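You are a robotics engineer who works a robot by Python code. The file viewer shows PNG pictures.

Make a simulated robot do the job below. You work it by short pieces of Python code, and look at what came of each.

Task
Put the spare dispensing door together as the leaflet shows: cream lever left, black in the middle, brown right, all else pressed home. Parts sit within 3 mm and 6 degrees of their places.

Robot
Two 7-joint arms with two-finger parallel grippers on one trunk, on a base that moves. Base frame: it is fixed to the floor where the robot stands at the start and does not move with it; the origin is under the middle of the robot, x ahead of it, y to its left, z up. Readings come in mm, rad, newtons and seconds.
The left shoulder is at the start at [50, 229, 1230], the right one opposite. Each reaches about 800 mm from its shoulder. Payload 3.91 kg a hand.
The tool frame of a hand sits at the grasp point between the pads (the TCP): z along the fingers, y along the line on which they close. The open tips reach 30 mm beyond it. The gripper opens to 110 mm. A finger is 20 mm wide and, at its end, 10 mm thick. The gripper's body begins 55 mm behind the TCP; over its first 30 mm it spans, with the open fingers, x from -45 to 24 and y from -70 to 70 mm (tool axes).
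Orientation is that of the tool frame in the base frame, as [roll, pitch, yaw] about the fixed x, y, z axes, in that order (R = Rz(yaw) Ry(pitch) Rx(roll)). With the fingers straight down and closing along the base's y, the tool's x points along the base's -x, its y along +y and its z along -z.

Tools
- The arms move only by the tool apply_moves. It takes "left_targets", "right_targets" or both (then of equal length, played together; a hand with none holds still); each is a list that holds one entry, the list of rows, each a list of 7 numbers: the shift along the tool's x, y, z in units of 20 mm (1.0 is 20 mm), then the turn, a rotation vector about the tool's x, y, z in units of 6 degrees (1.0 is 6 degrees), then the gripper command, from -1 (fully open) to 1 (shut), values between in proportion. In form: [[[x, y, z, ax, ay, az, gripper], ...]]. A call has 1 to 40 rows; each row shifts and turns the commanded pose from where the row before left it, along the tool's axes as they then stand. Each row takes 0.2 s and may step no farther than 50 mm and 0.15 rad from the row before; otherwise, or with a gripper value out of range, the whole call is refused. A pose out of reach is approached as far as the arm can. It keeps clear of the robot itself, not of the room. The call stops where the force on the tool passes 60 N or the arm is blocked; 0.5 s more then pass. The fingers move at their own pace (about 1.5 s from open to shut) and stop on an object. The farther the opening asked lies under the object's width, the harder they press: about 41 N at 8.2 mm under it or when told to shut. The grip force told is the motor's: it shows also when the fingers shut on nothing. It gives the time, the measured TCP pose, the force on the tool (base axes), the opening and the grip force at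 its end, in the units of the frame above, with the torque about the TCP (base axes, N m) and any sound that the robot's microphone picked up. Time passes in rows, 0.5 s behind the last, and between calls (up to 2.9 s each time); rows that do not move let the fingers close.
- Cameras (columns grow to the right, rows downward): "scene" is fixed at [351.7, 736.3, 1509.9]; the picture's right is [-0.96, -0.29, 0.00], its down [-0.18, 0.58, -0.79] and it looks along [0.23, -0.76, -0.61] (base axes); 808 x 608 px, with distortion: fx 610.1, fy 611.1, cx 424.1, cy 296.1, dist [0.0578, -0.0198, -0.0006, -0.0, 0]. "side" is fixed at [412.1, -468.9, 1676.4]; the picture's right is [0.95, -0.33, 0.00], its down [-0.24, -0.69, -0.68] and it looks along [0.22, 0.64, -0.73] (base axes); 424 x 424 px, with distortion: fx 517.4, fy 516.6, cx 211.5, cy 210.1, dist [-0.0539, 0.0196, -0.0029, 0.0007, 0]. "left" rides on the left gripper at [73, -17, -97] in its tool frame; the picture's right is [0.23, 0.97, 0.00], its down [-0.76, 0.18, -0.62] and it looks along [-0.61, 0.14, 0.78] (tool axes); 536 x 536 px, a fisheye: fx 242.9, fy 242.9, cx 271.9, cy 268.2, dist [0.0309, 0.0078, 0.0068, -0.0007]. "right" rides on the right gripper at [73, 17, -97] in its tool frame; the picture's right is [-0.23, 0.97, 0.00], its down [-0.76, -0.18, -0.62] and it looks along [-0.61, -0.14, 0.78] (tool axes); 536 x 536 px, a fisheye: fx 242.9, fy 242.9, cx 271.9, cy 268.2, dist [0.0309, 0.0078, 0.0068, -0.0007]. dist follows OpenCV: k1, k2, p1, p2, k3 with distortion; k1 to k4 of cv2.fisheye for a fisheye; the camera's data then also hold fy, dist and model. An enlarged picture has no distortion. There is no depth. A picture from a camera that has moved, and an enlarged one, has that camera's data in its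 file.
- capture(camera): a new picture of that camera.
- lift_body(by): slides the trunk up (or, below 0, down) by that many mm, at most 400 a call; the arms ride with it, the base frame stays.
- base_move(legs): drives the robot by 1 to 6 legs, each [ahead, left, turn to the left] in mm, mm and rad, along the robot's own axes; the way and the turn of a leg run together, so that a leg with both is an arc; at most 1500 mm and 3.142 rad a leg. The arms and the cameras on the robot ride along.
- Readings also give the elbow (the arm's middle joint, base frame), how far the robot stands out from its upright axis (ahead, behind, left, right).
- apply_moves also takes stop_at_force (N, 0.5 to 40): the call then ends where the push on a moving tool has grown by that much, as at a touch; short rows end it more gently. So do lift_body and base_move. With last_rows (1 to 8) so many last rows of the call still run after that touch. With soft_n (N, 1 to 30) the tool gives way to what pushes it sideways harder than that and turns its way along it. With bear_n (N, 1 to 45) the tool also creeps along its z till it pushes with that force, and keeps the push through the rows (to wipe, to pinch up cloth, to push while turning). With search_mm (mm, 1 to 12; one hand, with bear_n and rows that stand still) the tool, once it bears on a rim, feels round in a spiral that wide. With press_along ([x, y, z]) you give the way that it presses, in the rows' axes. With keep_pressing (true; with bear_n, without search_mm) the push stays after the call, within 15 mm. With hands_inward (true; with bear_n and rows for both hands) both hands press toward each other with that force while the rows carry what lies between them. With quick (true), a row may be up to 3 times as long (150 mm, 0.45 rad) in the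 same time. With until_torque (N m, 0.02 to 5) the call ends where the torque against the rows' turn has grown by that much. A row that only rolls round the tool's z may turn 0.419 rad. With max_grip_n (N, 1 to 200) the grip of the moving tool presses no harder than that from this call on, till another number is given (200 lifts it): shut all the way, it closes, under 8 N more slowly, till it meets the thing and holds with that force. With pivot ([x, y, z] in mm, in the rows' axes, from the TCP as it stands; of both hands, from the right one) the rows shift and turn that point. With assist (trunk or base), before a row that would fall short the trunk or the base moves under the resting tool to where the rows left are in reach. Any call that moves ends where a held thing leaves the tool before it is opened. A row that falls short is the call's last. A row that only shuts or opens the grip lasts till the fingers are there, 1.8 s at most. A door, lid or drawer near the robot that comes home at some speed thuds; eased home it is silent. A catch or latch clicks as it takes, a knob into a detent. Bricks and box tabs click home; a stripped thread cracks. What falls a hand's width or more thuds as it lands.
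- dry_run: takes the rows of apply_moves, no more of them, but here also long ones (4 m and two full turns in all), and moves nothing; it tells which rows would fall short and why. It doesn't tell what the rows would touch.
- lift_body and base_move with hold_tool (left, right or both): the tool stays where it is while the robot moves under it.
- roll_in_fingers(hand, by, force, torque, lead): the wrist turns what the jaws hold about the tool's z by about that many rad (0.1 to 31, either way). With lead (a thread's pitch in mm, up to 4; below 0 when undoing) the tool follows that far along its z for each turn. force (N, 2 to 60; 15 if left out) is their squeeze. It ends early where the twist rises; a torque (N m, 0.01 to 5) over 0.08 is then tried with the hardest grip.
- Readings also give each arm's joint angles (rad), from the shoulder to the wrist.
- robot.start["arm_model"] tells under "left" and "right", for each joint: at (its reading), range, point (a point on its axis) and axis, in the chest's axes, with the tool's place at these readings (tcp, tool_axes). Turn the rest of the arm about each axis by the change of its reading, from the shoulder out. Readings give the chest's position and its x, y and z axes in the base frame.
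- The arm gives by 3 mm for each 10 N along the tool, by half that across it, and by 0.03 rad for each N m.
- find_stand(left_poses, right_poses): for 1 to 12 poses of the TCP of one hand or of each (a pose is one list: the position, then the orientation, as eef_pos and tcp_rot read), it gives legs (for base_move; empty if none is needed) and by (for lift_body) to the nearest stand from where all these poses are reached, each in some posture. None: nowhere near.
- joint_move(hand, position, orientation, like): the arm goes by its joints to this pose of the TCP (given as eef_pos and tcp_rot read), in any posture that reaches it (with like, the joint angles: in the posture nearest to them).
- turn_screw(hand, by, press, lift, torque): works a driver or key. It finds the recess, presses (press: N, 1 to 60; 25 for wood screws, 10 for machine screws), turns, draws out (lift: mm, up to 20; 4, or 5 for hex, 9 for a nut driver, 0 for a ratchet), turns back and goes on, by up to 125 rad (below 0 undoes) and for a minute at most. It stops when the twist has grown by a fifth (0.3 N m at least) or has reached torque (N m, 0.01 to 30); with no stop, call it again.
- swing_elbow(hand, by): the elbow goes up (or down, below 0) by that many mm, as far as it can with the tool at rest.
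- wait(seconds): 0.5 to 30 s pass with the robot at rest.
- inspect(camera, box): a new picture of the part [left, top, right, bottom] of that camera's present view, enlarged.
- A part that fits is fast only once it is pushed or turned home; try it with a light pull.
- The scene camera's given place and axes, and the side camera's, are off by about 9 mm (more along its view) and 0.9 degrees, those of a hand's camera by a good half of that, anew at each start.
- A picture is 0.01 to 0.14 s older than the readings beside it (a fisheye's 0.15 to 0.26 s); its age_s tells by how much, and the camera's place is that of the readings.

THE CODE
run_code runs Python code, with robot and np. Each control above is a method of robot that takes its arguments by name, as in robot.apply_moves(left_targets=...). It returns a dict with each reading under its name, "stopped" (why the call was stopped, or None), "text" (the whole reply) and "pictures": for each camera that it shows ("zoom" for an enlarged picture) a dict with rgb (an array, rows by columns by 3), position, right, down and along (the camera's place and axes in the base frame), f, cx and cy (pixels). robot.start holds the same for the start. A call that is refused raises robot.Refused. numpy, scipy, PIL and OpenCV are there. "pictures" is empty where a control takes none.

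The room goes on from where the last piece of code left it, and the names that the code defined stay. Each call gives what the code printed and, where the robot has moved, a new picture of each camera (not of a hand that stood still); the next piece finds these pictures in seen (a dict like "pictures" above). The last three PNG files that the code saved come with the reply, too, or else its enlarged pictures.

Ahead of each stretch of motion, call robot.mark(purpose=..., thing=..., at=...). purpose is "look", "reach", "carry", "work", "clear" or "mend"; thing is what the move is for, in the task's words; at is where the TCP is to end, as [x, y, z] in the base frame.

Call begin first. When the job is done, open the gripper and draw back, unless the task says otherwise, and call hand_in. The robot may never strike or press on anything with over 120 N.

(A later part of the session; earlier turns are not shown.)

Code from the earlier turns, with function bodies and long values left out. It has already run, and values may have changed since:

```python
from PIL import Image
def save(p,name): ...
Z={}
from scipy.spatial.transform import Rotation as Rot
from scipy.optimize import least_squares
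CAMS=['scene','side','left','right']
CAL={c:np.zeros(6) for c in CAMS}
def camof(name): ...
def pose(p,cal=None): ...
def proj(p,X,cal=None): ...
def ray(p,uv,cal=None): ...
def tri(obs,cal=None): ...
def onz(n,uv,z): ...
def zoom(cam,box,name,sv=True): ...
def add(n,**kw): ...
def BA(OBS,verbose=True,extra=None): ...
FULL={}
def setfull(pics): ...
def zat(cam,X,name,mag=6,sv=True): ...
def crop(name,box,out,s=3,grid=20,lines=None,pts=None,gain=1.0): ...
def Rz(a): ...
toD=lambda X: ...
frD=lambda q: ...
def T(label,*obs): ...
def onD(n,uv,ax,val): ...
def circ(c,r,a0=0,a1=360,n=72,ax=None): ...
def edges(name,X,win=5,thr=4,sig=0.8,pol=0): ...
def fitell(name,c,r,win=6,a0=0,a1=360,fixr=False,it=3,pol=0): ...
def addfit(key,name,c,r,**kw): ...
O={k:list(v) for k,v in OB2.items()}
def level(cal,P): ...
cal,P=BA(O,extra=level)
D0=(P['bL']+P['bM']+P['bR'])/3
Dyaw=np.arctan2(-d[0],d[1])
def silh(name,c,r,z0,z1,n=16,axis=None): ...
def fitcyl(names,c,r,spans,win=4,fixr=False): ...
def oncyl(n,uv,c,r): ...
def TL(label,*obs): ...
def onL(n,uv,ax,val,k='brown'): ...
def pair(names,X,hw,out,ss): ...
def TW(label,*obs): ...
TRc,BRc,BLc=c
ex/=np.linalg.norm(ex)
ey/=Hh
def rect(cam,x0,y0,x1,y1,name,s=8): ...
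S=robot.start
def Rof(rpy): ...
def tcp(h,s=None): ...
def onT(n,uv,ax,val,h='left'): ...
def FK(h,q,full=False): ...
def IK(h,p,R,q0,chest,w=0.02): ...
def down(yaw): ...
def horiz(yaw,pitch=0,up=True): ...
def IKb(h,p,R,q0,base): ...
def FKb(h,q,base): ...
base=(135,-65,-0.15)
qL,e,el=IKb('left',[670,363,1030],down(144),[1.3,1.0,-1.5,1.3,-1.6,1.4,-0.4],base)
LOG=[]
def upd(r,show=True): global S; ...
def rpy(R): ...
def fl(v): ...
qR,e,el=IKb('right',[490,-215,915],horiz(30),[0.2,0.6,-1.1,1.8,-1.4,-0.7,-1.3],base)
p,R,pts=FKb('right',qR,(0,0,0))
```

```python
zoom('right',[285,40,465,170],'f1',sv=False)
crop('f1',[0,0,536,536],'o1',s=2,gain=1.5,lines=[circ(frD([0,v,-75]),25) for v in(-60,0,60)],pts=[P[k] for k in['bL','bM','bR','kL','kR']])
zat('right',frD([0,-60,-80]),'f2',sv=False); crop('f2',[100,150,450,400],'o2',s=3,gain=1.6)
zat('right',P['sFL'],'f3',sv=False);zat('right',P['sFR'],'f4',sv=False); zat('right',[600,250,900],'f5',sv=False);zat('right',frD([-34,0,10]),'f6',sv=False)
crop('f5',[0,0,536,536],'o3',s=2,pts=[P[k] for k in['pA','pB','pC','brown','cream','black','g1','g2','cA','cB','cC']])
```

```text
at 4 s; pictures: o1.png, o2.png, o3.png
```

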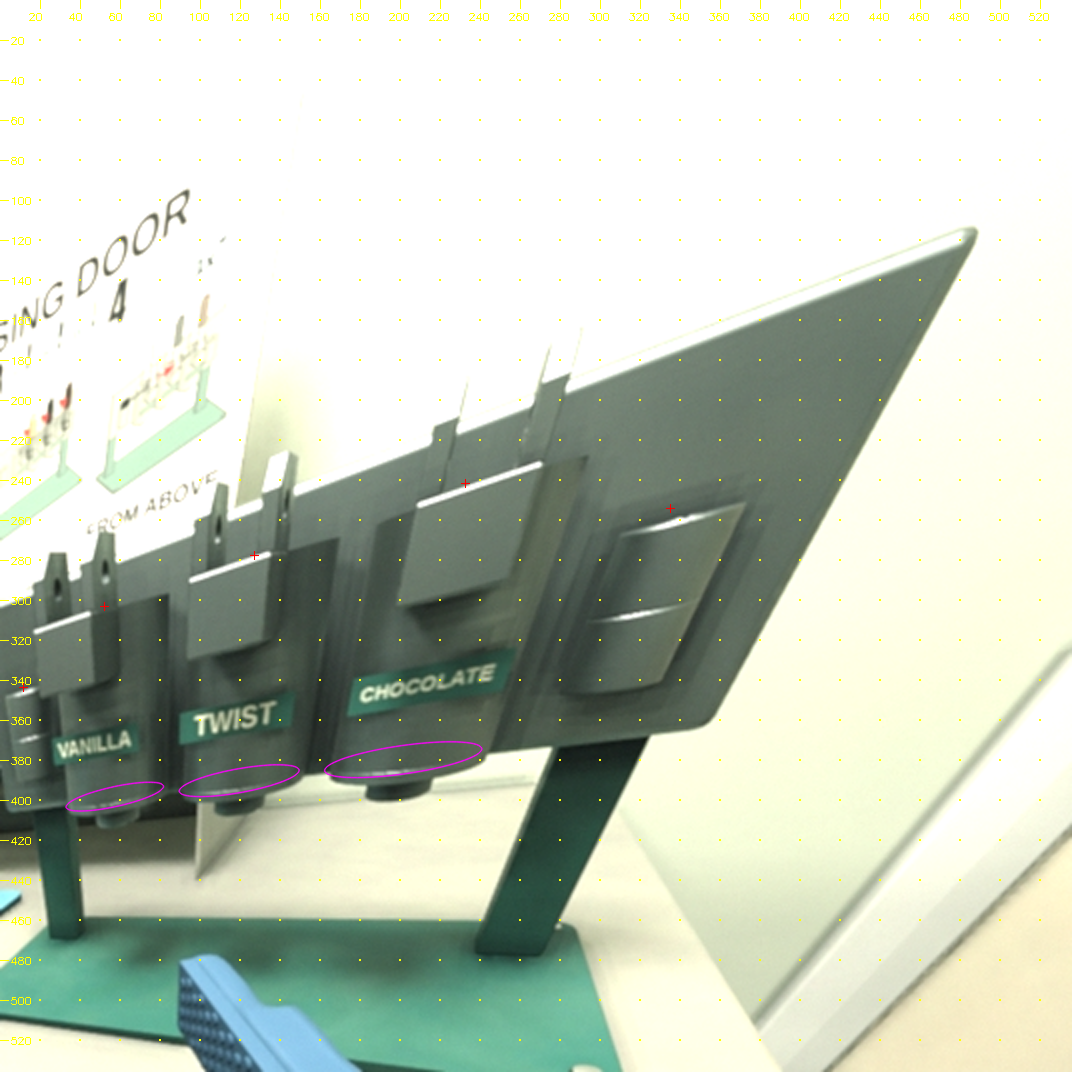

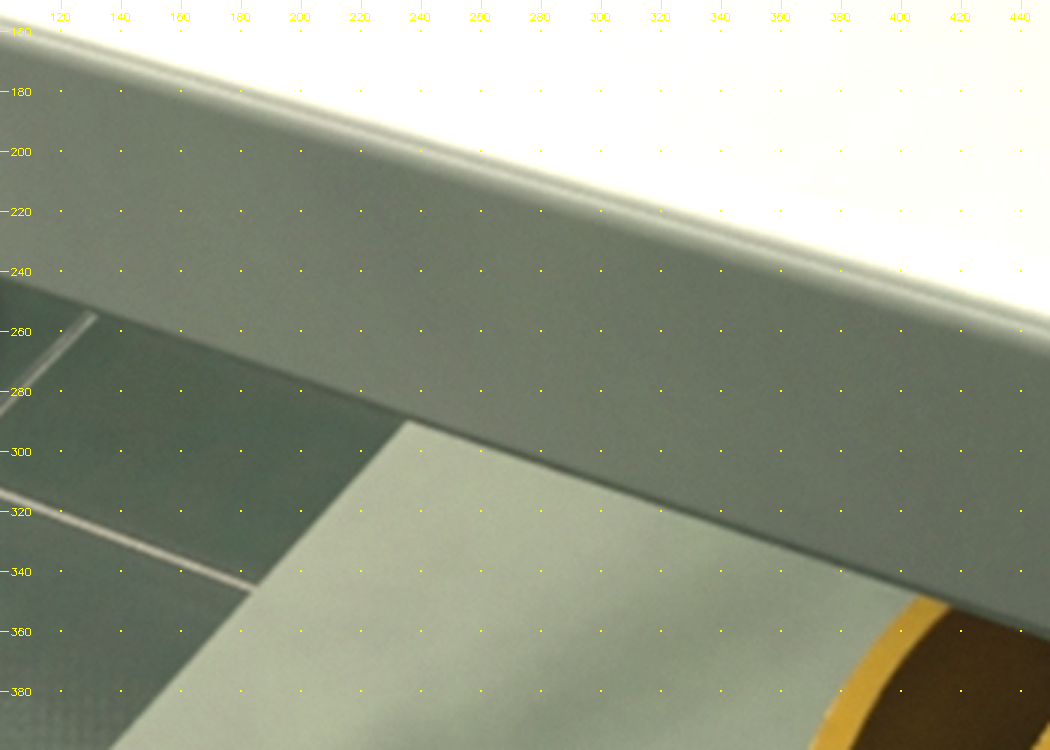

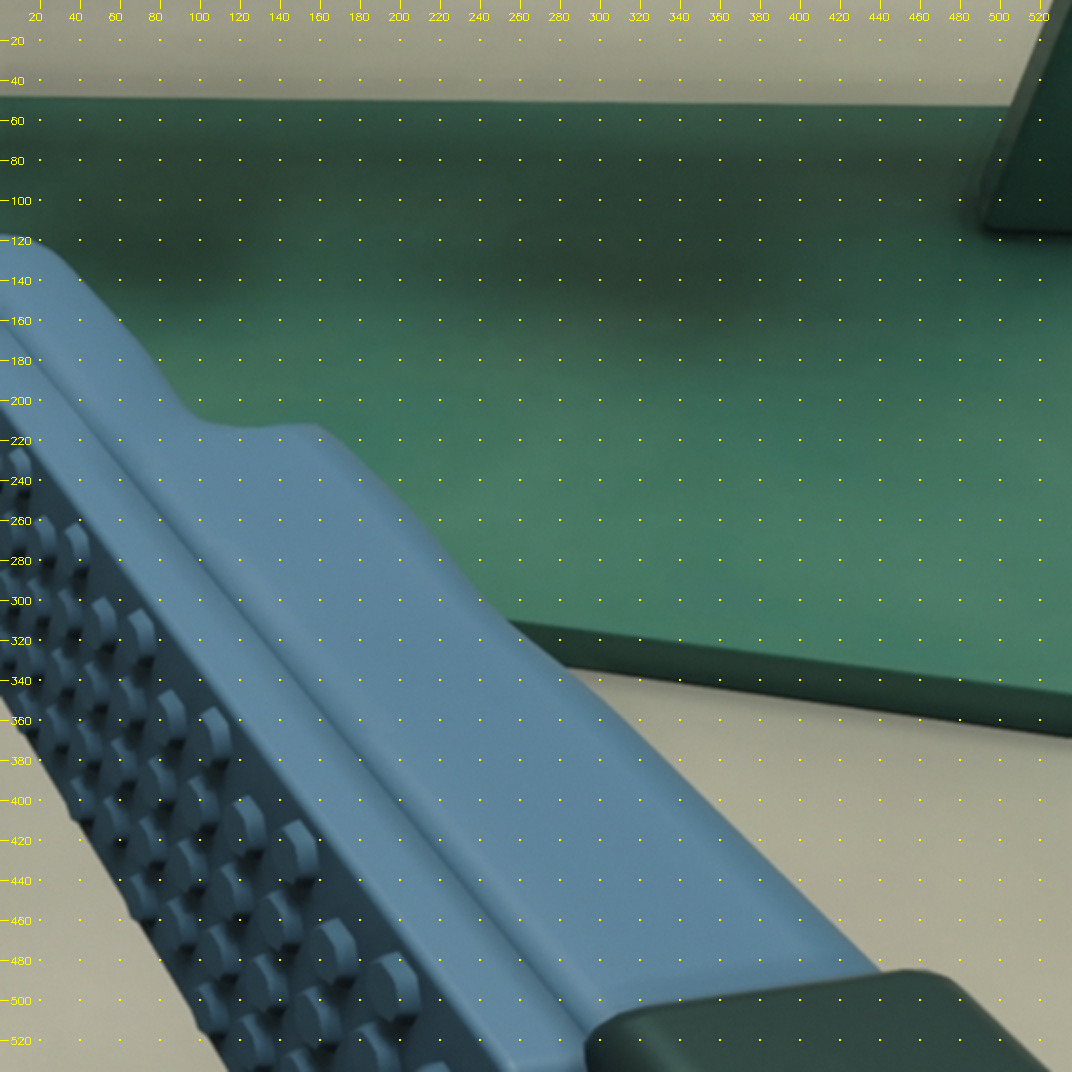

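```python
STALE=set(CAMS)
def upd(r,show=True):
    global S
    S=r; LOG.append({k:v for k,v in r.items() if k!='pictures'}); STALE.update(CAMS)
    if show:
        print('stopped:',r['stopped']); print('\n'.join(l for l in r['text'].split('\n') if not l.startswith(('chest axes','stands out','trunk travel','robot x'))))
    return r
def fresh(cam):
    if cam in STALE: setfull(robot.capture(camera=cam)['pictures']); STALE.discard(cam)
    return FULL[cam]
def zat(cam,X,name,mag=6,sv=False):
    p=fresh(cam); uv=proj(p,X)[0]; H,W=p['rgb'].shape[:2]; w=W/mag/2;h=H/mag/2
    u=np.clip(uv[0],w,W-w);v=np.clip(uv[1],h,H-h)
    return zoom(cam,[u-w,v-h,u+w,v+h],name,sv)
def view(name,X,hw,s=3,**kw):
    u,v=proj(Z[name],X)[0]; hw=(hw,hw) if np.isscalar(hw) else hw
    return crop(name,[int(u)-hw[0],int(v)-hw[1],int(u)+hw[0],int(v)+hw[1]],None,s=s,**kw)
def sheet(row,out):
    H=max(r.shape[0] for r in row); Image.fromarray(np.hstack([np.pad(r,((0,H-r.shape[0]),(0,4),(0,0))) for r in row])).save(out+'.png')
zat('right',frD([0,-60,-80]),'f2'); zat('right',P['sFL'],'f3');zat('right',P['sFR'],'f4'); zat('right',[600,250,900],'f5');zat('right',frD([-34,0,10]),'f6')
sheet([view('f2',frD([0,-60,-80]),(170,90),s=3,gain=1.6,lines=[circ(frD([0,-60,-75]),25),circ(frD([0,-60,-86]),11)]),view('f3',P['sFL'],40,s=4,pts=[P['sFL']]),view('f4',P['sFR'],40,s=4,pts=[P['sFR']])],'o1')
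blk=[frD([[-50,v-12,0],[-50,v+12,0],[-50,v+12,-20],[-50,v-12,-20],[-50,v-12,0]]) for v in(-60,0,60)]
crop('f6',[0,60,536,480],'o2',s=2.5,lines=blk,gain=1.2)
crop('f5',[60,100,480,420],'o3',s=3,pts=[P[k] for k in['pA','pB','pC','brown','cream','black','g1','g2','cA','cB','cC']])
```

```text
at 4 s; pictures: o1.png, o2.png, o3.png
```

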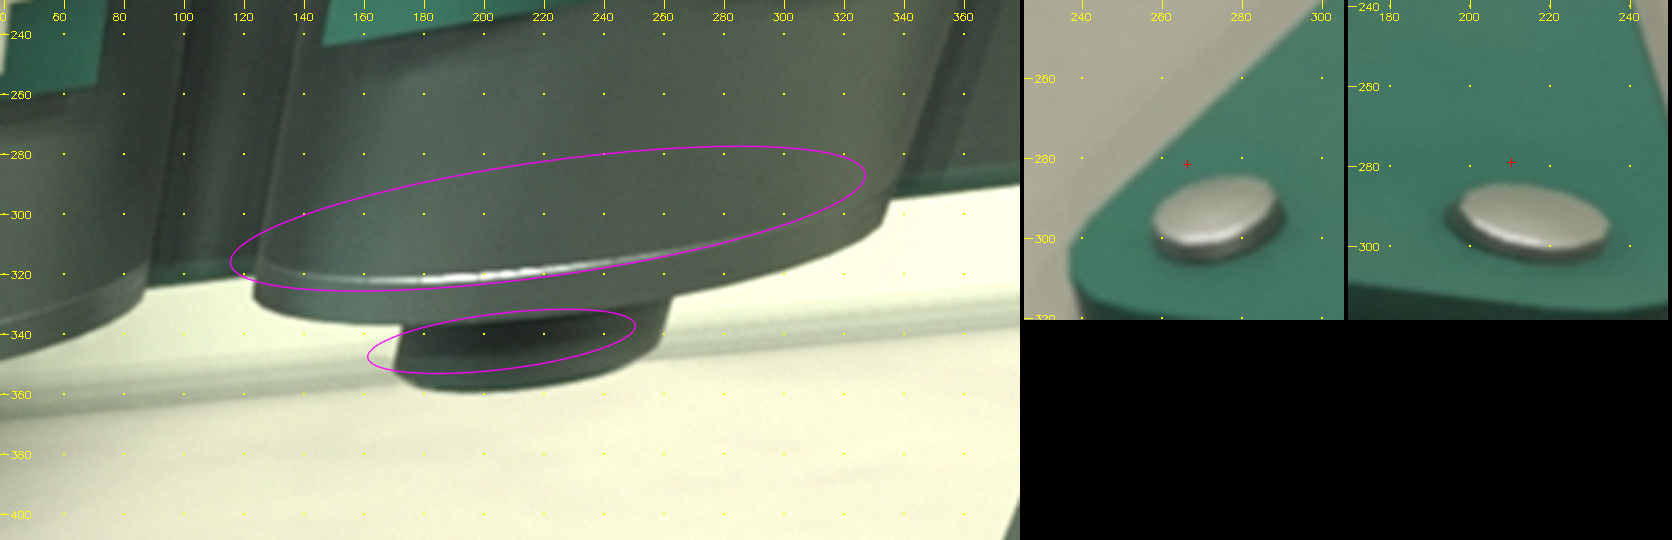

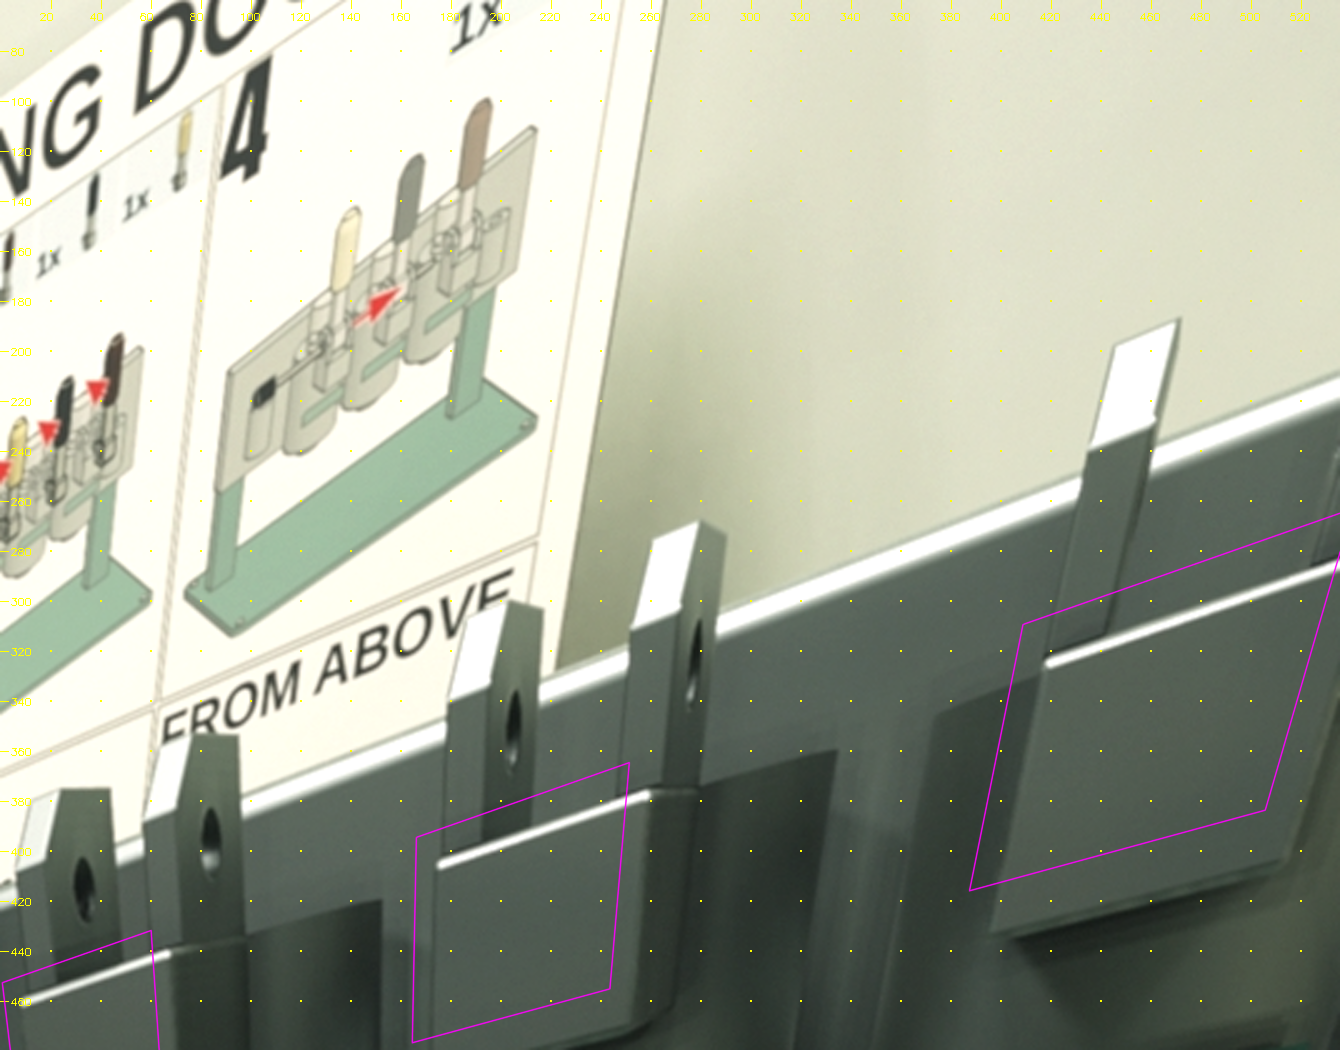

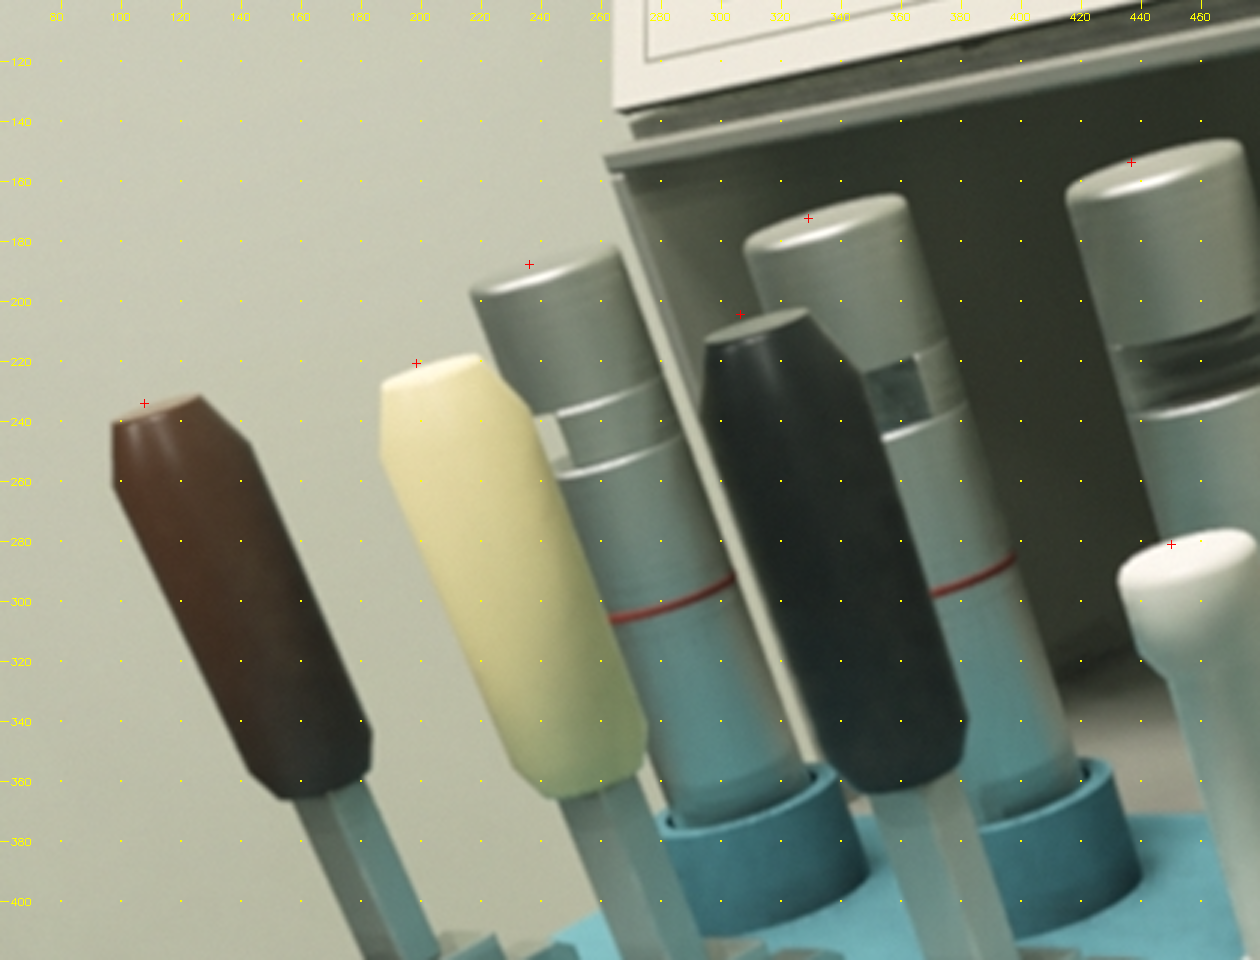

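```python
PP={}   # per-pose reading noise of the hand cameras
def pid(p): return (p['cam'],)+tuple(np.round(p['position'],1))
def pose(p,cal=None):
    cal=CAL if cal is None else cal
    if '_R' not in p:
        R=np.array([p['right'],p['down'],p['along']],float).T; u,_,vt=np.linalg.svd(R); p['_R']=u@vt; p['_id']=pid(p)
    R=p['_R']; c=cal[p['cam']]+cal.get(p['_id'],0)
    return np.array(p['position'],float)+R@c[:3], R@Rot.from_rotvec(c[3:]).as_matrix()
def BA(OBS,verbose=True,extra=None,wt={}):
    keys=[k for k in OBS if len(OBS[k])>1]
    ids=sorted({pid(Z[n]) for k in keys for n,_ in OBS[k] if Z[n]['cam'] in('left','right')})
    blocks=CAMS+ids; nb=6*len(blocks)
    x0=np.concatenate([CAL.get(c,np.zeros(6)) for c in blocks]+[tri(OBS[k]) for k in keys])
    sig={'scene':[5,5,7,.009,.009,.009],'side':[5,5,7,.009,.009,.009],'left':[3,3,4,.005,.005,.005],'right':[3,3,4,.005,.005,.005]}
    def un(x): return {c:x[6*i:6*i+6] for i,c in enumerate(blocks)},{k:x[nb+3*i:nb+3+3*i] for i,k in enumerate(keys)}
    def f(x):
        cal,P=un(x); r=[]; pc={}
        for k in keys:
            for n,uv in OBS[k]:
                p=Z[n]; i=p.get('_id') or pid(p)
                if i not in pc: pc[i]=pose(p,cal)
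                o,R=pc[i]; X=(P[k]-o)@R; s=0.35 if n.startswith('A_') else 1.0
                r+=[(p['cx']+p['f']*X[0]/X[2]-uv[0])/s,(p['cy']+p['f']*X[1]/X[2]-uv[1])/s]
        for c in blocks: r+=list(cal[c]/np.array(sig.get(c,[.5,.5,.5,.001,.001,.001])))
        if extra: r+=list(extra(cal,P))
        return np.array(r)
    s=least_squares(f,x0,x_scale='jac',loss='soft_l1',f_scale=2,max_nfev=40)
    cal,P=un(s.x)
    if verbose:
        for c in blocks: print(c if isinstance(c,str) else c[0],cal[c][:3],np.degrees(cal[c][3:]))
        for k in keys: print(k,P[k],np.round([np.linalg.norm(proj(Z[n],P[k],cal)[0]-uv) for n,uv in OBS[k]],1))
    return cal,P
def addO(n,**kw):
    for k,v in kw.items(): O.setdefault(k,[]); O[k]=O[k]+[(n,v)]
addO('f3',sFL=(273,293.3)); addO('f4',sFR=(216,292.7))
addO('f5',brown=(112,236),cream=(203.5,222.5),black=(312,208.5),pA=(242,189),pB=(334.5,174),pC=(444.5,156))
g=min(['g1','g2'],key=lambda k:np.linalg.norm(proj(Z['f5'],P[k])[0]-(455.5,284))); addO('f5',**{g:(455.5,284)})
addO('d3',LFL=(479,391.5),LFR=(496,342),MFL=(519.5,269),MFR=(536,226),RFL=(558,160)); addO('d4',LFL=(63.5,101.5),LFR=(94.5,158.5),MFL=(142,250),MFR=(175,312))
addO('d5',LFL=(412.5,162),LFR=(345.5,178.5),MFL=(247,202),MFR=(184.5,217.5),RFL=(90.5,239)); addO('f6',LFL=(8,461),LFR=(67,440),MFL=(175,404.5),MFR=(259,376.5),RFL=(418,324))
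def level2(cal,P): return level(cal,P)+[(np.linalg.norm(P['bL']-P['bR'])-120)/0.5]
def setdoor():
    global D0,Dyaw
    D0=(P['bL']+P['bM']+P['bR'])/3; d=P['bL']-P['bR']; Dyaw=np.arctan2(-d[0],d[1]); print('door',D0,np.degrees(Dyaw),np.linalg.norm(d))
cal,P=BA(O,extra=level2); CAL.update(cal); setdoor()
robot.mark(purpose='reach',thing='piston (drive up to the table)',at=[490,153,1207])
r=upd(robot.base_move(legs=[[140,-55,-0.15]]))
print(r['robot x, y, heading'],r['chest axes'])
```

```text
scene [-3.71  0.84 -6.63] [ 0.35  0.08 -0.79]
side [-6.04 -1.44 -1.12] [-0.25  0.21 -0.07]
left [-2.11  0.58  0.51] [ 0.17 -0.14 -0.01]
right [-1.13 -4.25  2.09] [-0.47  0.12 -0.21]
left [-0.06  0.02  0.01] [ 0.01 -0.01 -0.  ]
right [-0.01 -0.05  0.07] [0.02 0.01 0.09]
right [-0.02 -0.04 -0.04] [-0.04 -0.   -0.11]
bL [596.67 -20.5  999.49] [0. 0. 0.]
bM [602.01 -80.29 999.5 ] [0.1 0.  0.1]
bR [ 607.38 -140.1   999.49] [0.1 0.1 0.1]
kL [604.6   32.49 979.4 ] [0.3 0.3 0.1]
kR [ 624.68 -190.77  979.27] [0.2 0.3]
cA [533.74 355.18 840.5 ] [0.1 0.1 0.2 0.2]
cB [546.29 247.18 840.5 ] [0.1 0.1 0.1 0.1]
cC [547.42 197.04 840.51] [0.1 0.2 0.1]
brown [592.53 358.69 933.55] [0.2 0.3 0.3 0.4 0.5]
cream [596.3  289.07 933.26] [0.3 0.2 0.2 0.2 1.1]
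black [599.84 219.08 933.44] [0.2 0.1 0.2 0.2]
sFL [534.71  54.4  826.86] [0.2 0.  0.1 1.5]
sFR [ 559.74 -224.53  826.81] [0.  0.1 0.2]
sRL [664.33  65.92 826.82] [0.1 0.1]
pA [670.55 362.9  931.84] [0.7 0.6 0.6 1.2 0.8]
pB [673.97 292.99 931.62] [0.5 1.4 1.  0.3]
pC [677.65 223.44 931.67] [0.8 2.  1.4 1. ]
g1 [680.31 168.08 900.81] [0.5 0.3 0.7]
g2 [610.61 164.3  900.69] [0.9 0.6 1.7 0.8]
LFL [546.28 -12.94 999.24] [0.4 0.6 0.5 0.7]
LFR [548.46 -36.7  999.38] [0.4 0.4 0.4 0.2]
MFL [551.78 -72.9  999.35] [0.7 0.8 1.  0.1]
MFR [553.78 -96.38 999.26] [1.1 0.9 1.3 0.3]
RFL [ 556.8  -132.39  999.27] [0.4 0.5 0.3]
door [602.02 -80.3  999.49] 5.118753657170635 120.07942993489512
stopped: None
clock: 5.4
left_eef_pos: [489.8, 152.7, 1207.2]
left_tcp_rot: [3.142, 0.001, 2.995]
left_force: [1.1, -0.5, 0.5]
left_moment: [0.0, 0.01, 0.01]
left_gripper_width: 110.2
left_grasp_force: 0.0
left_joint angles: [-0.195, 2.176, 0.592, 2.178, -0.895, 1.489, -2.321]
left_elbow: [307.0, 390.2, 1408.1]
right_eef_pos: [489.8, -214.3, 914.8]
right_tcp_rot: [3.037, -1.569, 0.627]
right_force: [0.5, -1.0, -0.3]
right_moment: [0.0, 0.0, 0.01]
right_gripper_width: 110.0
right_grasp_force: 0.1
right_joint angles: [0.194, 0.902, -1.192, 2.012, -1.634, -0.557, -0.92]
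right_elbow: [161.2, -532.6, 1032.7]
chest position: [134.8, -66.1, 1230.0]
[134.2, -63.7, -0.15] [[0.989, -0.148, -0.0005], [0.148, 0.989, 0.0004], [0.0005, -0.0004, 1.0]]
at 5 s; pictures: scene, right, left, side
```

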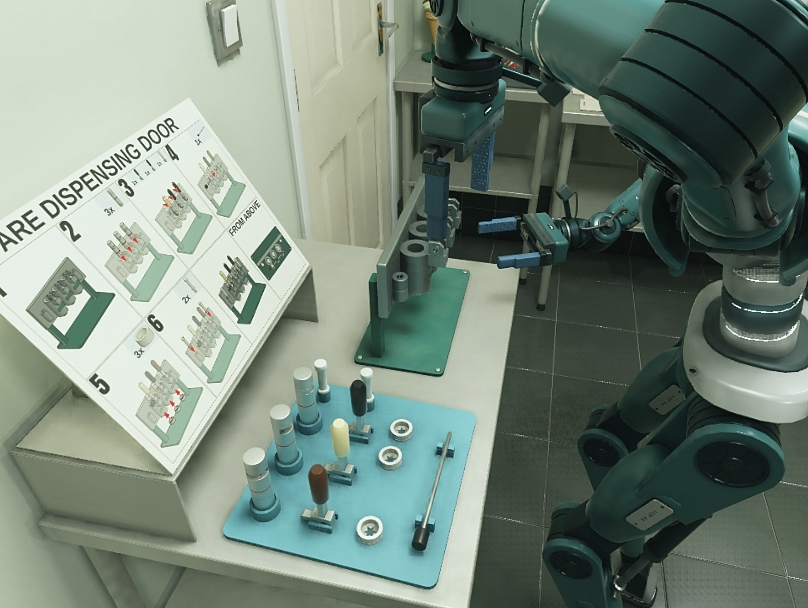

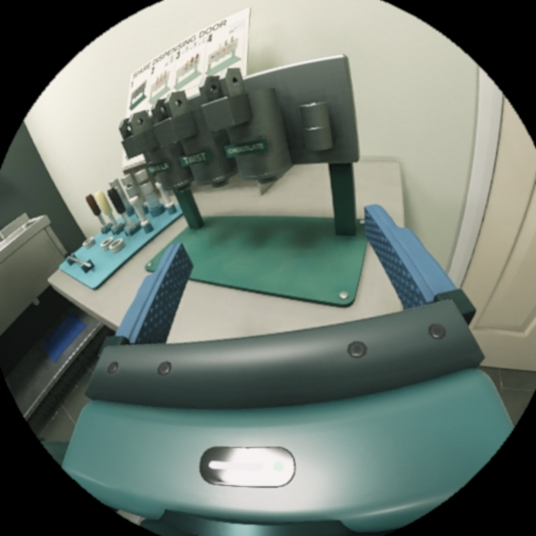

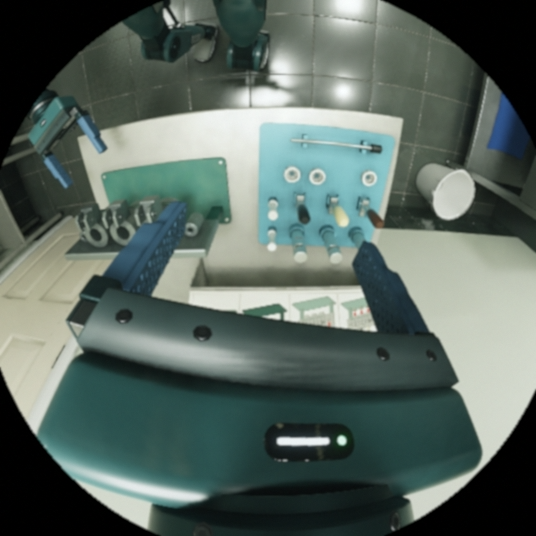

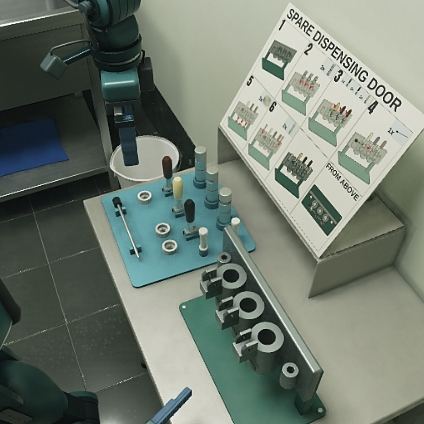

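```python
RAD={'bL':13.3,'bM':13.3,'bR':13.3,'cA':11.3,'cB':11.3,'cC':11.3,'brown':7.2,'cream':7.3,'black':7.1,'sFL':3.9,'sFR':3.9,'sRL':3.9,'kL':11.7,'kR':11.7}
def collect(cam,tag,keys,win=7,mag=6):
    for k in keys:
        n=f'A_{tag}_{k}'; zat(cam,P[k],n,mag=mag)
        try: o=fitell(n,P[k],RAD[k],win=win,it=4)
        except Exception as e: o=None
        if o is None: print(k,'fail'); continue
        ok=o[2]<0.25 and abs(o[1]-RAD[k])<0.35 and o[3]>45
        print(k,o[0]-P[k],round(o[1],2),round(o[2],2),o[3],ok)
        if ok: addO(n,**{k:tuple(proj(Z[n],o[0])[0])})
collect('left','L2',['cA','cB','cC','brown','cream','black','sFL','sFR','sRL','bM','bR','kL'])
collect('right','R3',['sFL','sFR'],win=9)
base=(134.8,-66.1,-0.149,1230.0)
qL,e,el=IKb('left',[670.5,362.9,1020],down(144),[1.45,1.1,-1.6,1.3,-1.6,1.4,-0.4],base); print(qL,e,el)
robot.mark(purpose='reach',thing='piston',at=[670.5,362.9,942])
r=upd(robot.joint_move(hand='left',position=[670.5,362.9,1020.],orientation=rpy(down(144)),like=fl(qL)))
```

```text
cA [ 1.88 -2.39  0.  ] 11.14 0.11 70 True
cB [ 1.91 -1.9   0.  ] 11.19 0.11 72 True
cC [ 2.01 -1.73  0.  ] 11.19 0.12 72 True
brown [ 1.79 -2.28  0.  ] 7.05 0.3 66 False
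cream [ 1.76 -2.28  0.  ] 7.17 0.13 70 True
black [ 1.77 -1.74  0.  ] 6.97 0.37 63 False
sFL [ 1.8  -1.24  0.  ] 3.73 0.12 72 True
sFR [ 1.68 -0.4   0.  ] 3.84 0.17 66 True
sRL [ 1.39 -1.15  0.  ] 3.95 0.12 72 True
bM [ 1.71 -0.3   0.  ] 13.1 0.11 72 True
bR [1.77 0.07 0.  ] 13.09 0.1 72 True
kL [ 1.76 -0.81  0.  ] 11.55 0.23 63 True
sFL [1.56 1.   0.  ] 3.99 0.29 60 False
sFR [ 2.49 -0.97  0.  ] 3.91 0.16 72 True
[ 1.57  1.25 -1.64  1.36 -1.56  1.51 -0.37] 0.0014580199210640322 [ 375.89  420.63 1228.81]
stopped: None
clock: 9.7
left_eef_pos: [671.8, 362.4, 1020.5]
left_tcp_rot: [-3.141, -0.001, -0.632]
left_force: [1.8, 0.5, 0.8]
left_moment: [-0.02, -0.01, 0.03]
left_gripper_width: 110.2
left_grasp_force: 0.1
left_joint angles: [1.534, 1.248, -1.593, 1.361, -1.571, 1.51, -0.368]
left_elbow: [376.9, 422.0, 1227.5]
right_eef_pos: [490.1, -214.1, 915.6]
right_tcp_rot: [2.837, -1.571, 0.828]
right_force: [0.4, -0.2, 0.5]
right_moment: [-0.04, 0.08, 0.02]
right_gripper_width: 110.0
right_grasp_force: 0.1
right_joint angles: [0.195, 0.899, -1.196, 2.005, -1.644, -0.56, -0.909]
right_elbow: [162.0, -533.3, 1032.5]
chest position: [135.1, -65.6, 1233.1]
at 10 s; pictures: scene, right, left, side, 135_zoom.png, 137_zoom.png, 138_zoom.png
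```

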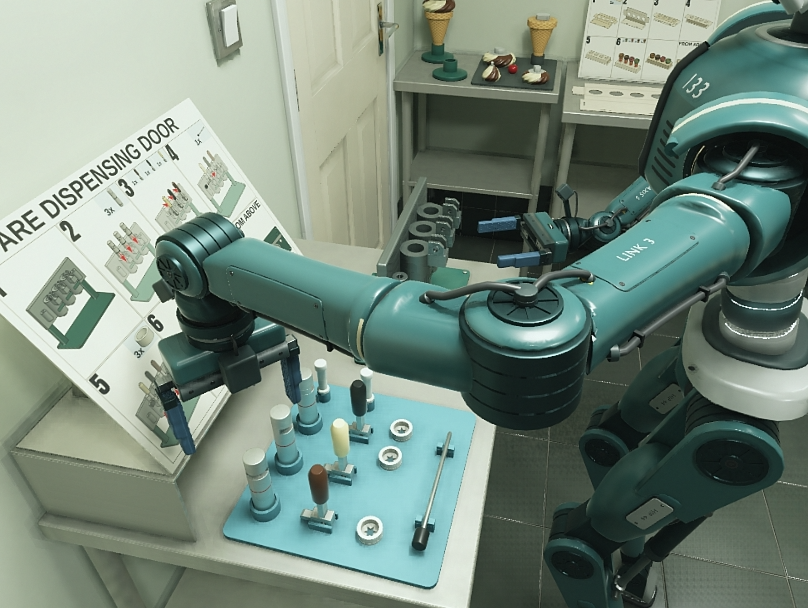

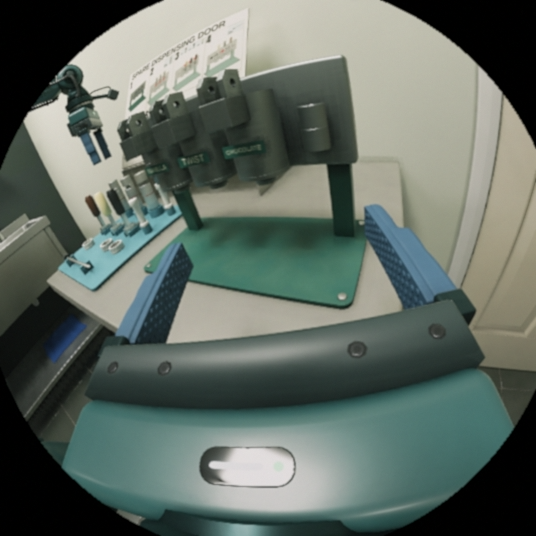

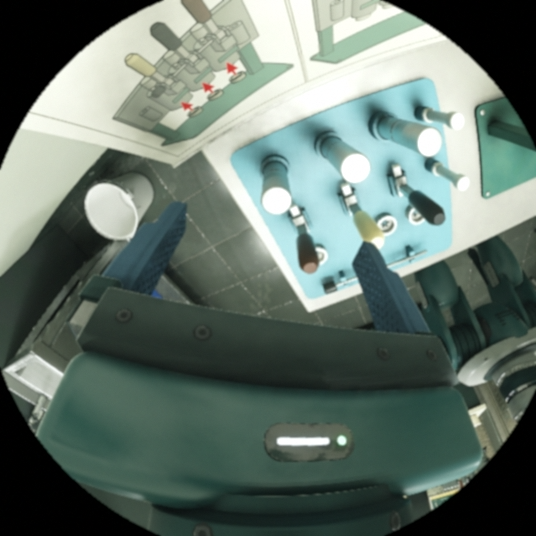

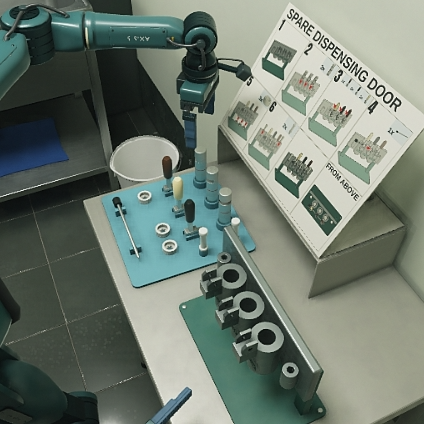

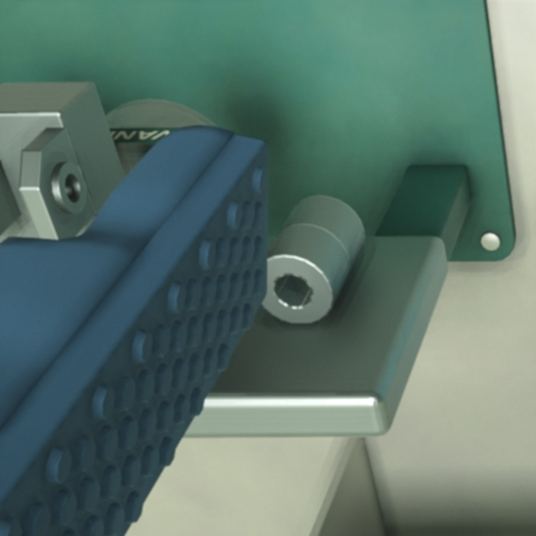

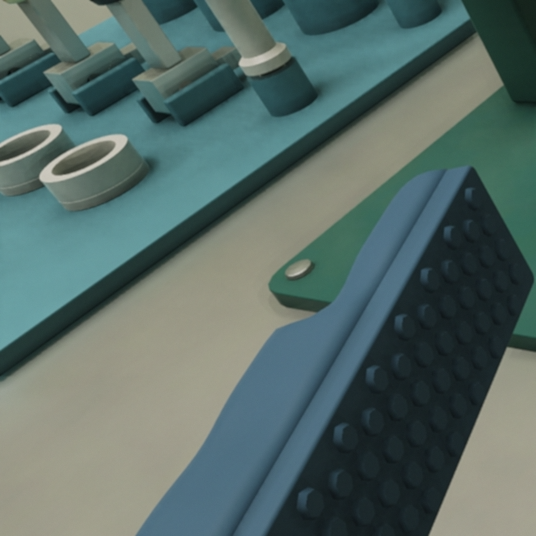

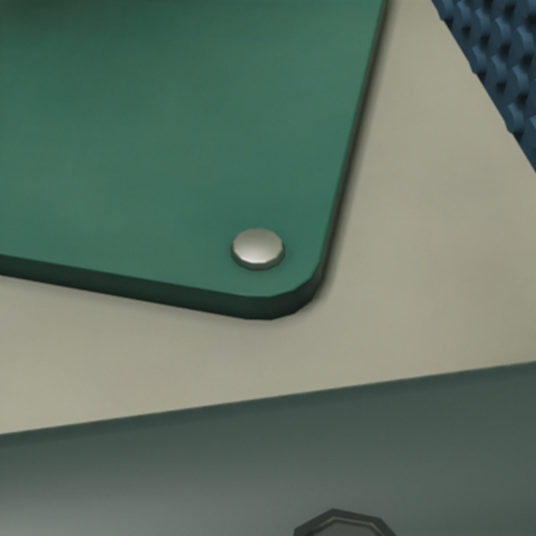

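```python
collect('left','L3',['brown','black','cream','cB','cC','sRL','sFL'],win=12)
for k in ['pA','pB','pC','g1','g2']: zat('left',P[k],'L3_'+k)
sheet([view('L3_'+k,P[k],110,s=1.5,lines=[circ(P[k]-[0,0,1],12.95 if k[0]=='p' else 8.9)]) for k in ['pA','pB','pC','g1','g2']],'o1')
sheet([view('A_L3_'+k,P[k],90,s=1.5,lines=[circ(P[k],RAD[k])]) for k in ['brown','black','cream','cB','cC','sRL']],'o2')
```

```text
brown [-2.56  0.78  0.  ] 6.7 0.37 70 False
black [-2.72  1.76  0.  ] 6.75 0.26 71 False
cream [-2.6   1.19  0.  ] 7.26 0.14 47 True
cB [-0.32  2.27  0.  ] 13.28 0.55 53 False
cC [-2.62  2.03  0.  ] 11.09 0.12 42 False
sRL [3.51 7.75 0.  ] 4.67 0.69 54 False
sFL [-3.11 -1.29  0.  ] 8.26 0.81 41 False
at 10 s; pictures: o1.png, o2.png
```

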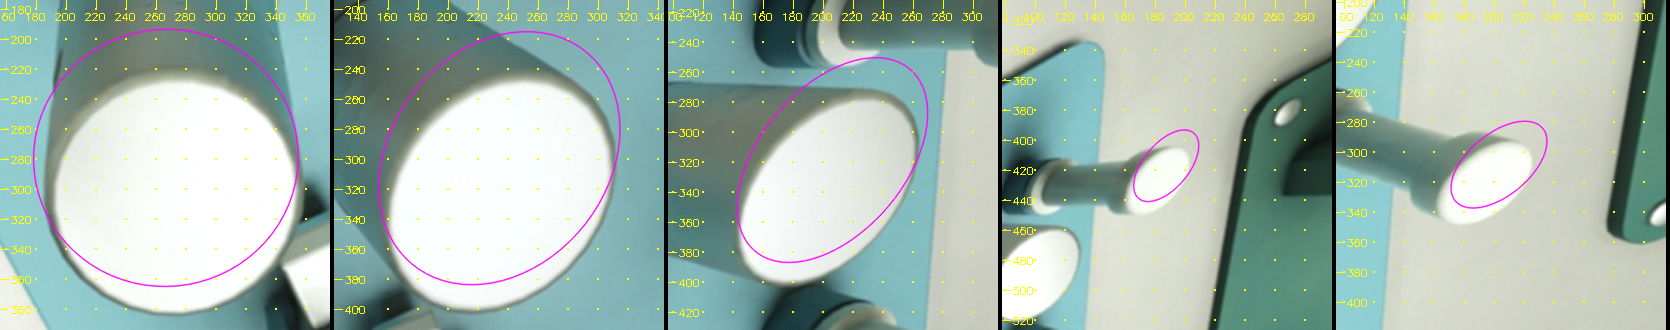

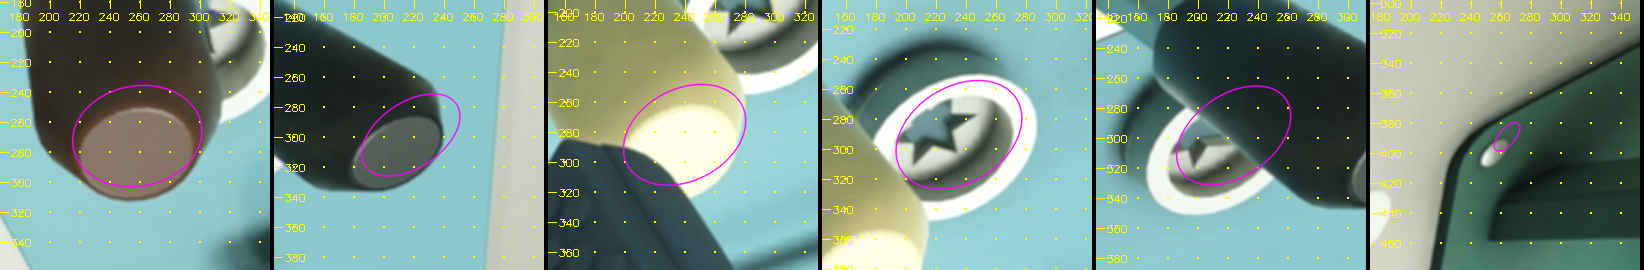

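```python
addO('L3_pA',pA=(272,302)); addO('L3_pB',pB=(234,323.5)); addO('L3_pC',pC=(203,337)); addO('L3_g1',g1=(183,423)); addO('L3_g2',g2=(193,323))
addO('A_L3_brown',brown=(258.5,281)); addO('A_L3_black',black=(209,310)); addO('A_L3_sRL',sRL=(254,403))
cal,P=BA(O,extra=level2); CAL.update(cal); setdoor()
def toolpts(h,q,s=None):
    p,R=tcp(h,s); return np.asarray(q,float)@R.T+p
def fingerlines(h,w=None):
    w=(S[h+'_gripper_width'] if w is None else w)/2
    return [toolpts(h,[[-10,s*w,-20],[-10,s*w,30],[10,s*w,30],[10,s*w,-20]]) for s in(1,-1)]
row=[]
for cam,sg in [('scene',1),('scene',-1),('side',1),('left',1),('left',-1)]:
    X=toolpts('left',[0,sg*55,25]); n=f'fin_{cam}{sg}'; zat(cam,X,n); row.append(view(n,X,110 if cam!='side' else 80,s=1.5 if cam!='side' else 2,lines=fingerlines('left'),gain=1.5))
sheet(row,'o1')
```

```text
scene [-4.45 -1.85 -8.01] [ 0.25  0.19 -0.99]
side [-3.38 -2.79 -4.06] [-0.34  0.04  0.06]
left [-2.61  0.71 -3.11] [ 0.3  -0.01 -0.06]
right [-1.93 -2.59  0.13] [-0.37  0.12 -0.23]
left [-0.49  0.27  0.58] [-0.04 -0.06  0.03]
left [ 0.7  -0.27 -0.89] [-0.02 -0.02  0.05]
left [-0.2   0.02  0.12] [ 0.09  0.09 -0.09]
right [-0.28 -0.06  0.18] [ 0.1  -0.02  0.06]
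right [ 0.53 -0.65 -0.19] [-0.07  0.04 -0.1 ]
right [-0.26  0.64  0.01] [-0.03 -0.01  0.01]
bL [ 596.23  -21.55 1000.3 ] [0.1 0.  0.1]
bM [ 601.62  -81.45 1000.3 ] [0.1 0.1 0.1 0.1]
bR [ 607.05 -141.33 1000.27] [0.2 0.1 0.2 0.3]
kL [604.07  31.53 980.2 ] [0.2 0.3 0.2 0.2]
kR [ 624.29 -192.14  980.  ] [0.2 0.3]
cA [532.31 354.63 841.36] [0.1 0.1 0.1 0.1 0.3]
cB [544.95 246.46 841.34] [0.1 0.1 0.1 0.1 0.1]
cC [546.13 196.23 841.36] [0.1 0.2 0.4 0.2]
brown [591.6  358.17 934.37] [0.3 0.3 0.7 0.5 0.3 0.1]
cream [595.37 288.47 934.11] [0.2 0.4 0.3 0.1 1.2 0.5 0.4]
black [599.06 218.24 934.18] [0.1 0.4 0.2 0.4 0.4]
sFL [533.41  53.39 827.62] [0.3 0.  0.1 1.1 0.3]
sFR [ 558.71 -226.06  827.34] [0.1 0.2 0.7 0.3 0. ]
sRL [663.08  65.22 827.33] [0.2 0.6 0.1 1. ]
pA [669.74 362.37 932.6 ] [0.5 0.4 0.9 1.3 0.9 0.2]
pB [673.21 292.21 932.42] [1.3 1.6 1.2 0.7 0.3]
pC [677.23 222.08 932.54] [2.5 2.2 2.  0.6 1.2]
g1 [680.42 166.65 901.  ] [1.4 1.7 1.3 3. ]
g2 [609.61 163.77 901.2 ] [0.3 0.8 1.8 1.8 1. ]
LFL [ 545.72  -13.93 1000.24] [0.9 0.4 0.3 0.9]
LFR [ 547.92  -37.73 1000.35] [0.4 0.6 0.4 0.5]
MFL [ 551.29  -74.   1000.29] [1.1 0.8 0.9 0.4]
MFR [ 553.31  -97.55 1000.19] [1.  0.9 1.3 0.2]
RFL [ 556.39 -133.72 1000.19] [0.5 0.6 0.3]
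door [ 601.64  -81.45 1000.29] 5.159964084784811 120.26760550476696
at 10 s; pictures: o1.png
```

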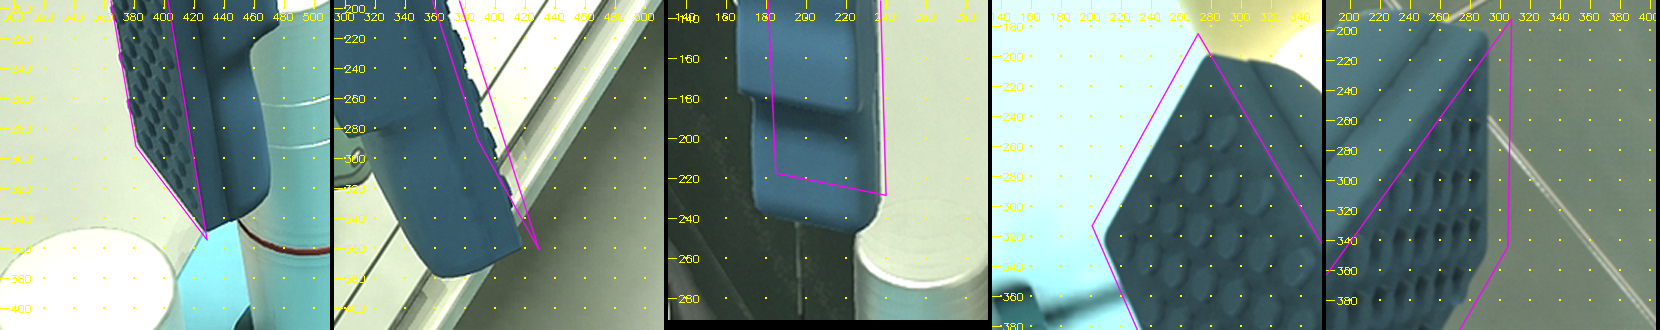

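```python
from scipy.spatial.transform import Slerp
def gcmd(w): return float(np.clip(1-w/55.,-1,1))
GR={'left':-1.0,'right':-1.0}
def plan(p0,R0,g0,wps,sm=2.0,w=0.135):
    """wps: (p,R,width or None,mm per row). Returns poses per row on a rounded, eased path."""
    K=20; Ps=[np.array(p0,float)];Qs=[Rot.from_matrix(R0).as_quat()];Gs=[g0]; p,R,g=np.array(p0,float),R0,g0
    for p1,R1,wd,v in wps:
        p1=p if p1 is None else np.array(p1,float); R1=R if R1 is None else R1; g=g if wd is None else gcmd(wd)
        ang=np.linalg.norm(Rot.from_matrix(R.T@R1).as_rotvec()); n=max(1,int(np.ceil(K*max(np.linalg.norm(p1-p)/v,ang/w))))
        t=np.arange(1,n+1)/n; Ps+=list(p+np.outer(t,p1-p)); Qs+=list(Slerp([0,1],Rot.from_matrix([R,R1]))(t).as_quat()); Gs+=[g]*n; p,R=p1,R1
    Qs=np.array(Qs)
    for i in range(1,len(Qs)):
        if Qs[i]@Qs[i-1]<0: Qs[i]=-Qs[i]
    A=np.c_[np.array(Ps),Qs]; m=max(1,int(sm*K))
    A=np.r_[np.repeat(A[:1],m-1,0),A,np.repeat(A[-1:],m-1,0)]; A=np.stack([np.convolve(A[:,j],np.ones(m)/m,'valid') for j in range(7)],1)
    Gs=[Gs[1]]*(m//2+1)+Gs[1:]+[Gs[-1]]*m
    n=int(np.ceil((len(A)-1)/K)); idx=np.round(np.arange(1,n+1)*(len(A)-1)/n).astype(int)
    return [(A[i,:3],Rot.from_quat(A[i,3:]).as_matrix(),Gs[i]) for i in idx]
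def torows(p,R,poses):
    rows=[]
    for p1,R1,g in poses:
        rows.append(fl(R.T@(p1-p)/20)+fl(Rot.from_matrix(R.T@R1).as_rotvec()/np.radians(6))+[float(g)]); p,R=p1,R1
    return rows
CMD={}
def mk(h,wps,end=None,pre=None,sm=2.0,start=None):
    p,R=tcp(h) if start is None else start
    poses=[(p,R,gcmd(x)) for x in (pre or [])]
    g0=poses[-1][2] if poses else GR[h]
    if wps: poses+=plan(p,R,g0,wps,sm)
    lp,lR=(poses[-1][:2] if poses else (p,R))
    poses+=[(lp,lR,gcmd(x)) for x in (end or [])]
    return torows(p,R,poses),poses
def brief(r,h):
    print('t',r['clock'],'stop',r['stopped'],h,np.array(r[h+'_eef_pos']),'F',r[h+'_force'],'M',r[h+'_moment'],'w',r[h+'_gripper_width'],'gf',r[h+'_grasp_force'],'q',np.array(r[h+'_joint angles']),'elbow',r[h+'_elbow'])
    known=('clock','left_','right_','trunk travel','robot x','stands out','chest')
    for l in r['text'].split('\n'):
        if l and not l.startswith(known): print('  >',l)
def go(h,wps,end=None,pre=None,sm=2.0,dry=False,start=None,**kw):
    rows,poses=mk(h,wps,end,pre,sm,start)
    if dry: print(len(rows),'rows;',robot.dry_run(**{h+'_targets':[rows]})['text']); return
    r=upd(robot.apply_moves(**{h+'_targets':[rows]},**kw),False); GR[h]=rows[-1][6]; CMD[h]=poses[-1][:2]
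    brief(r,h); p,R=tcp(h); print('  rows',len(rows),'err',p-poses[-1][0],np.degrees(Rot.from_matrix(R@poses[-1][1].T).as_rotvec()))
    return r
ZP=932.5
robot.mark(purpose='reach',thing='piston',at=[669.8,362.4,ZP+8])
r=go('left',[([669.8,362.4,975],down(143.7),42,25),([669.8,362.4,ZP+8],None,42,14)],end=[0])
```

```text
t 12.2 stop None left [669.1 363.1 939.9] F [-0.4, -1.1, -0.6] M [0.01, 0.0, -0.02] w 25.2 gf 40.8 q [ 1.38  1.21 -1.65  1.31 -1.57  1.31 -0.38] elbow [382.9, 418.0, 1207.9]
  > left joints allow a turn about the tool's z of: [2.618, -3.316]
  rows 8 err [-0.7  0.7 -0.6] [0.05 0.03 0.2 ]
at 12 s; pictures: scene, right, left, side
```

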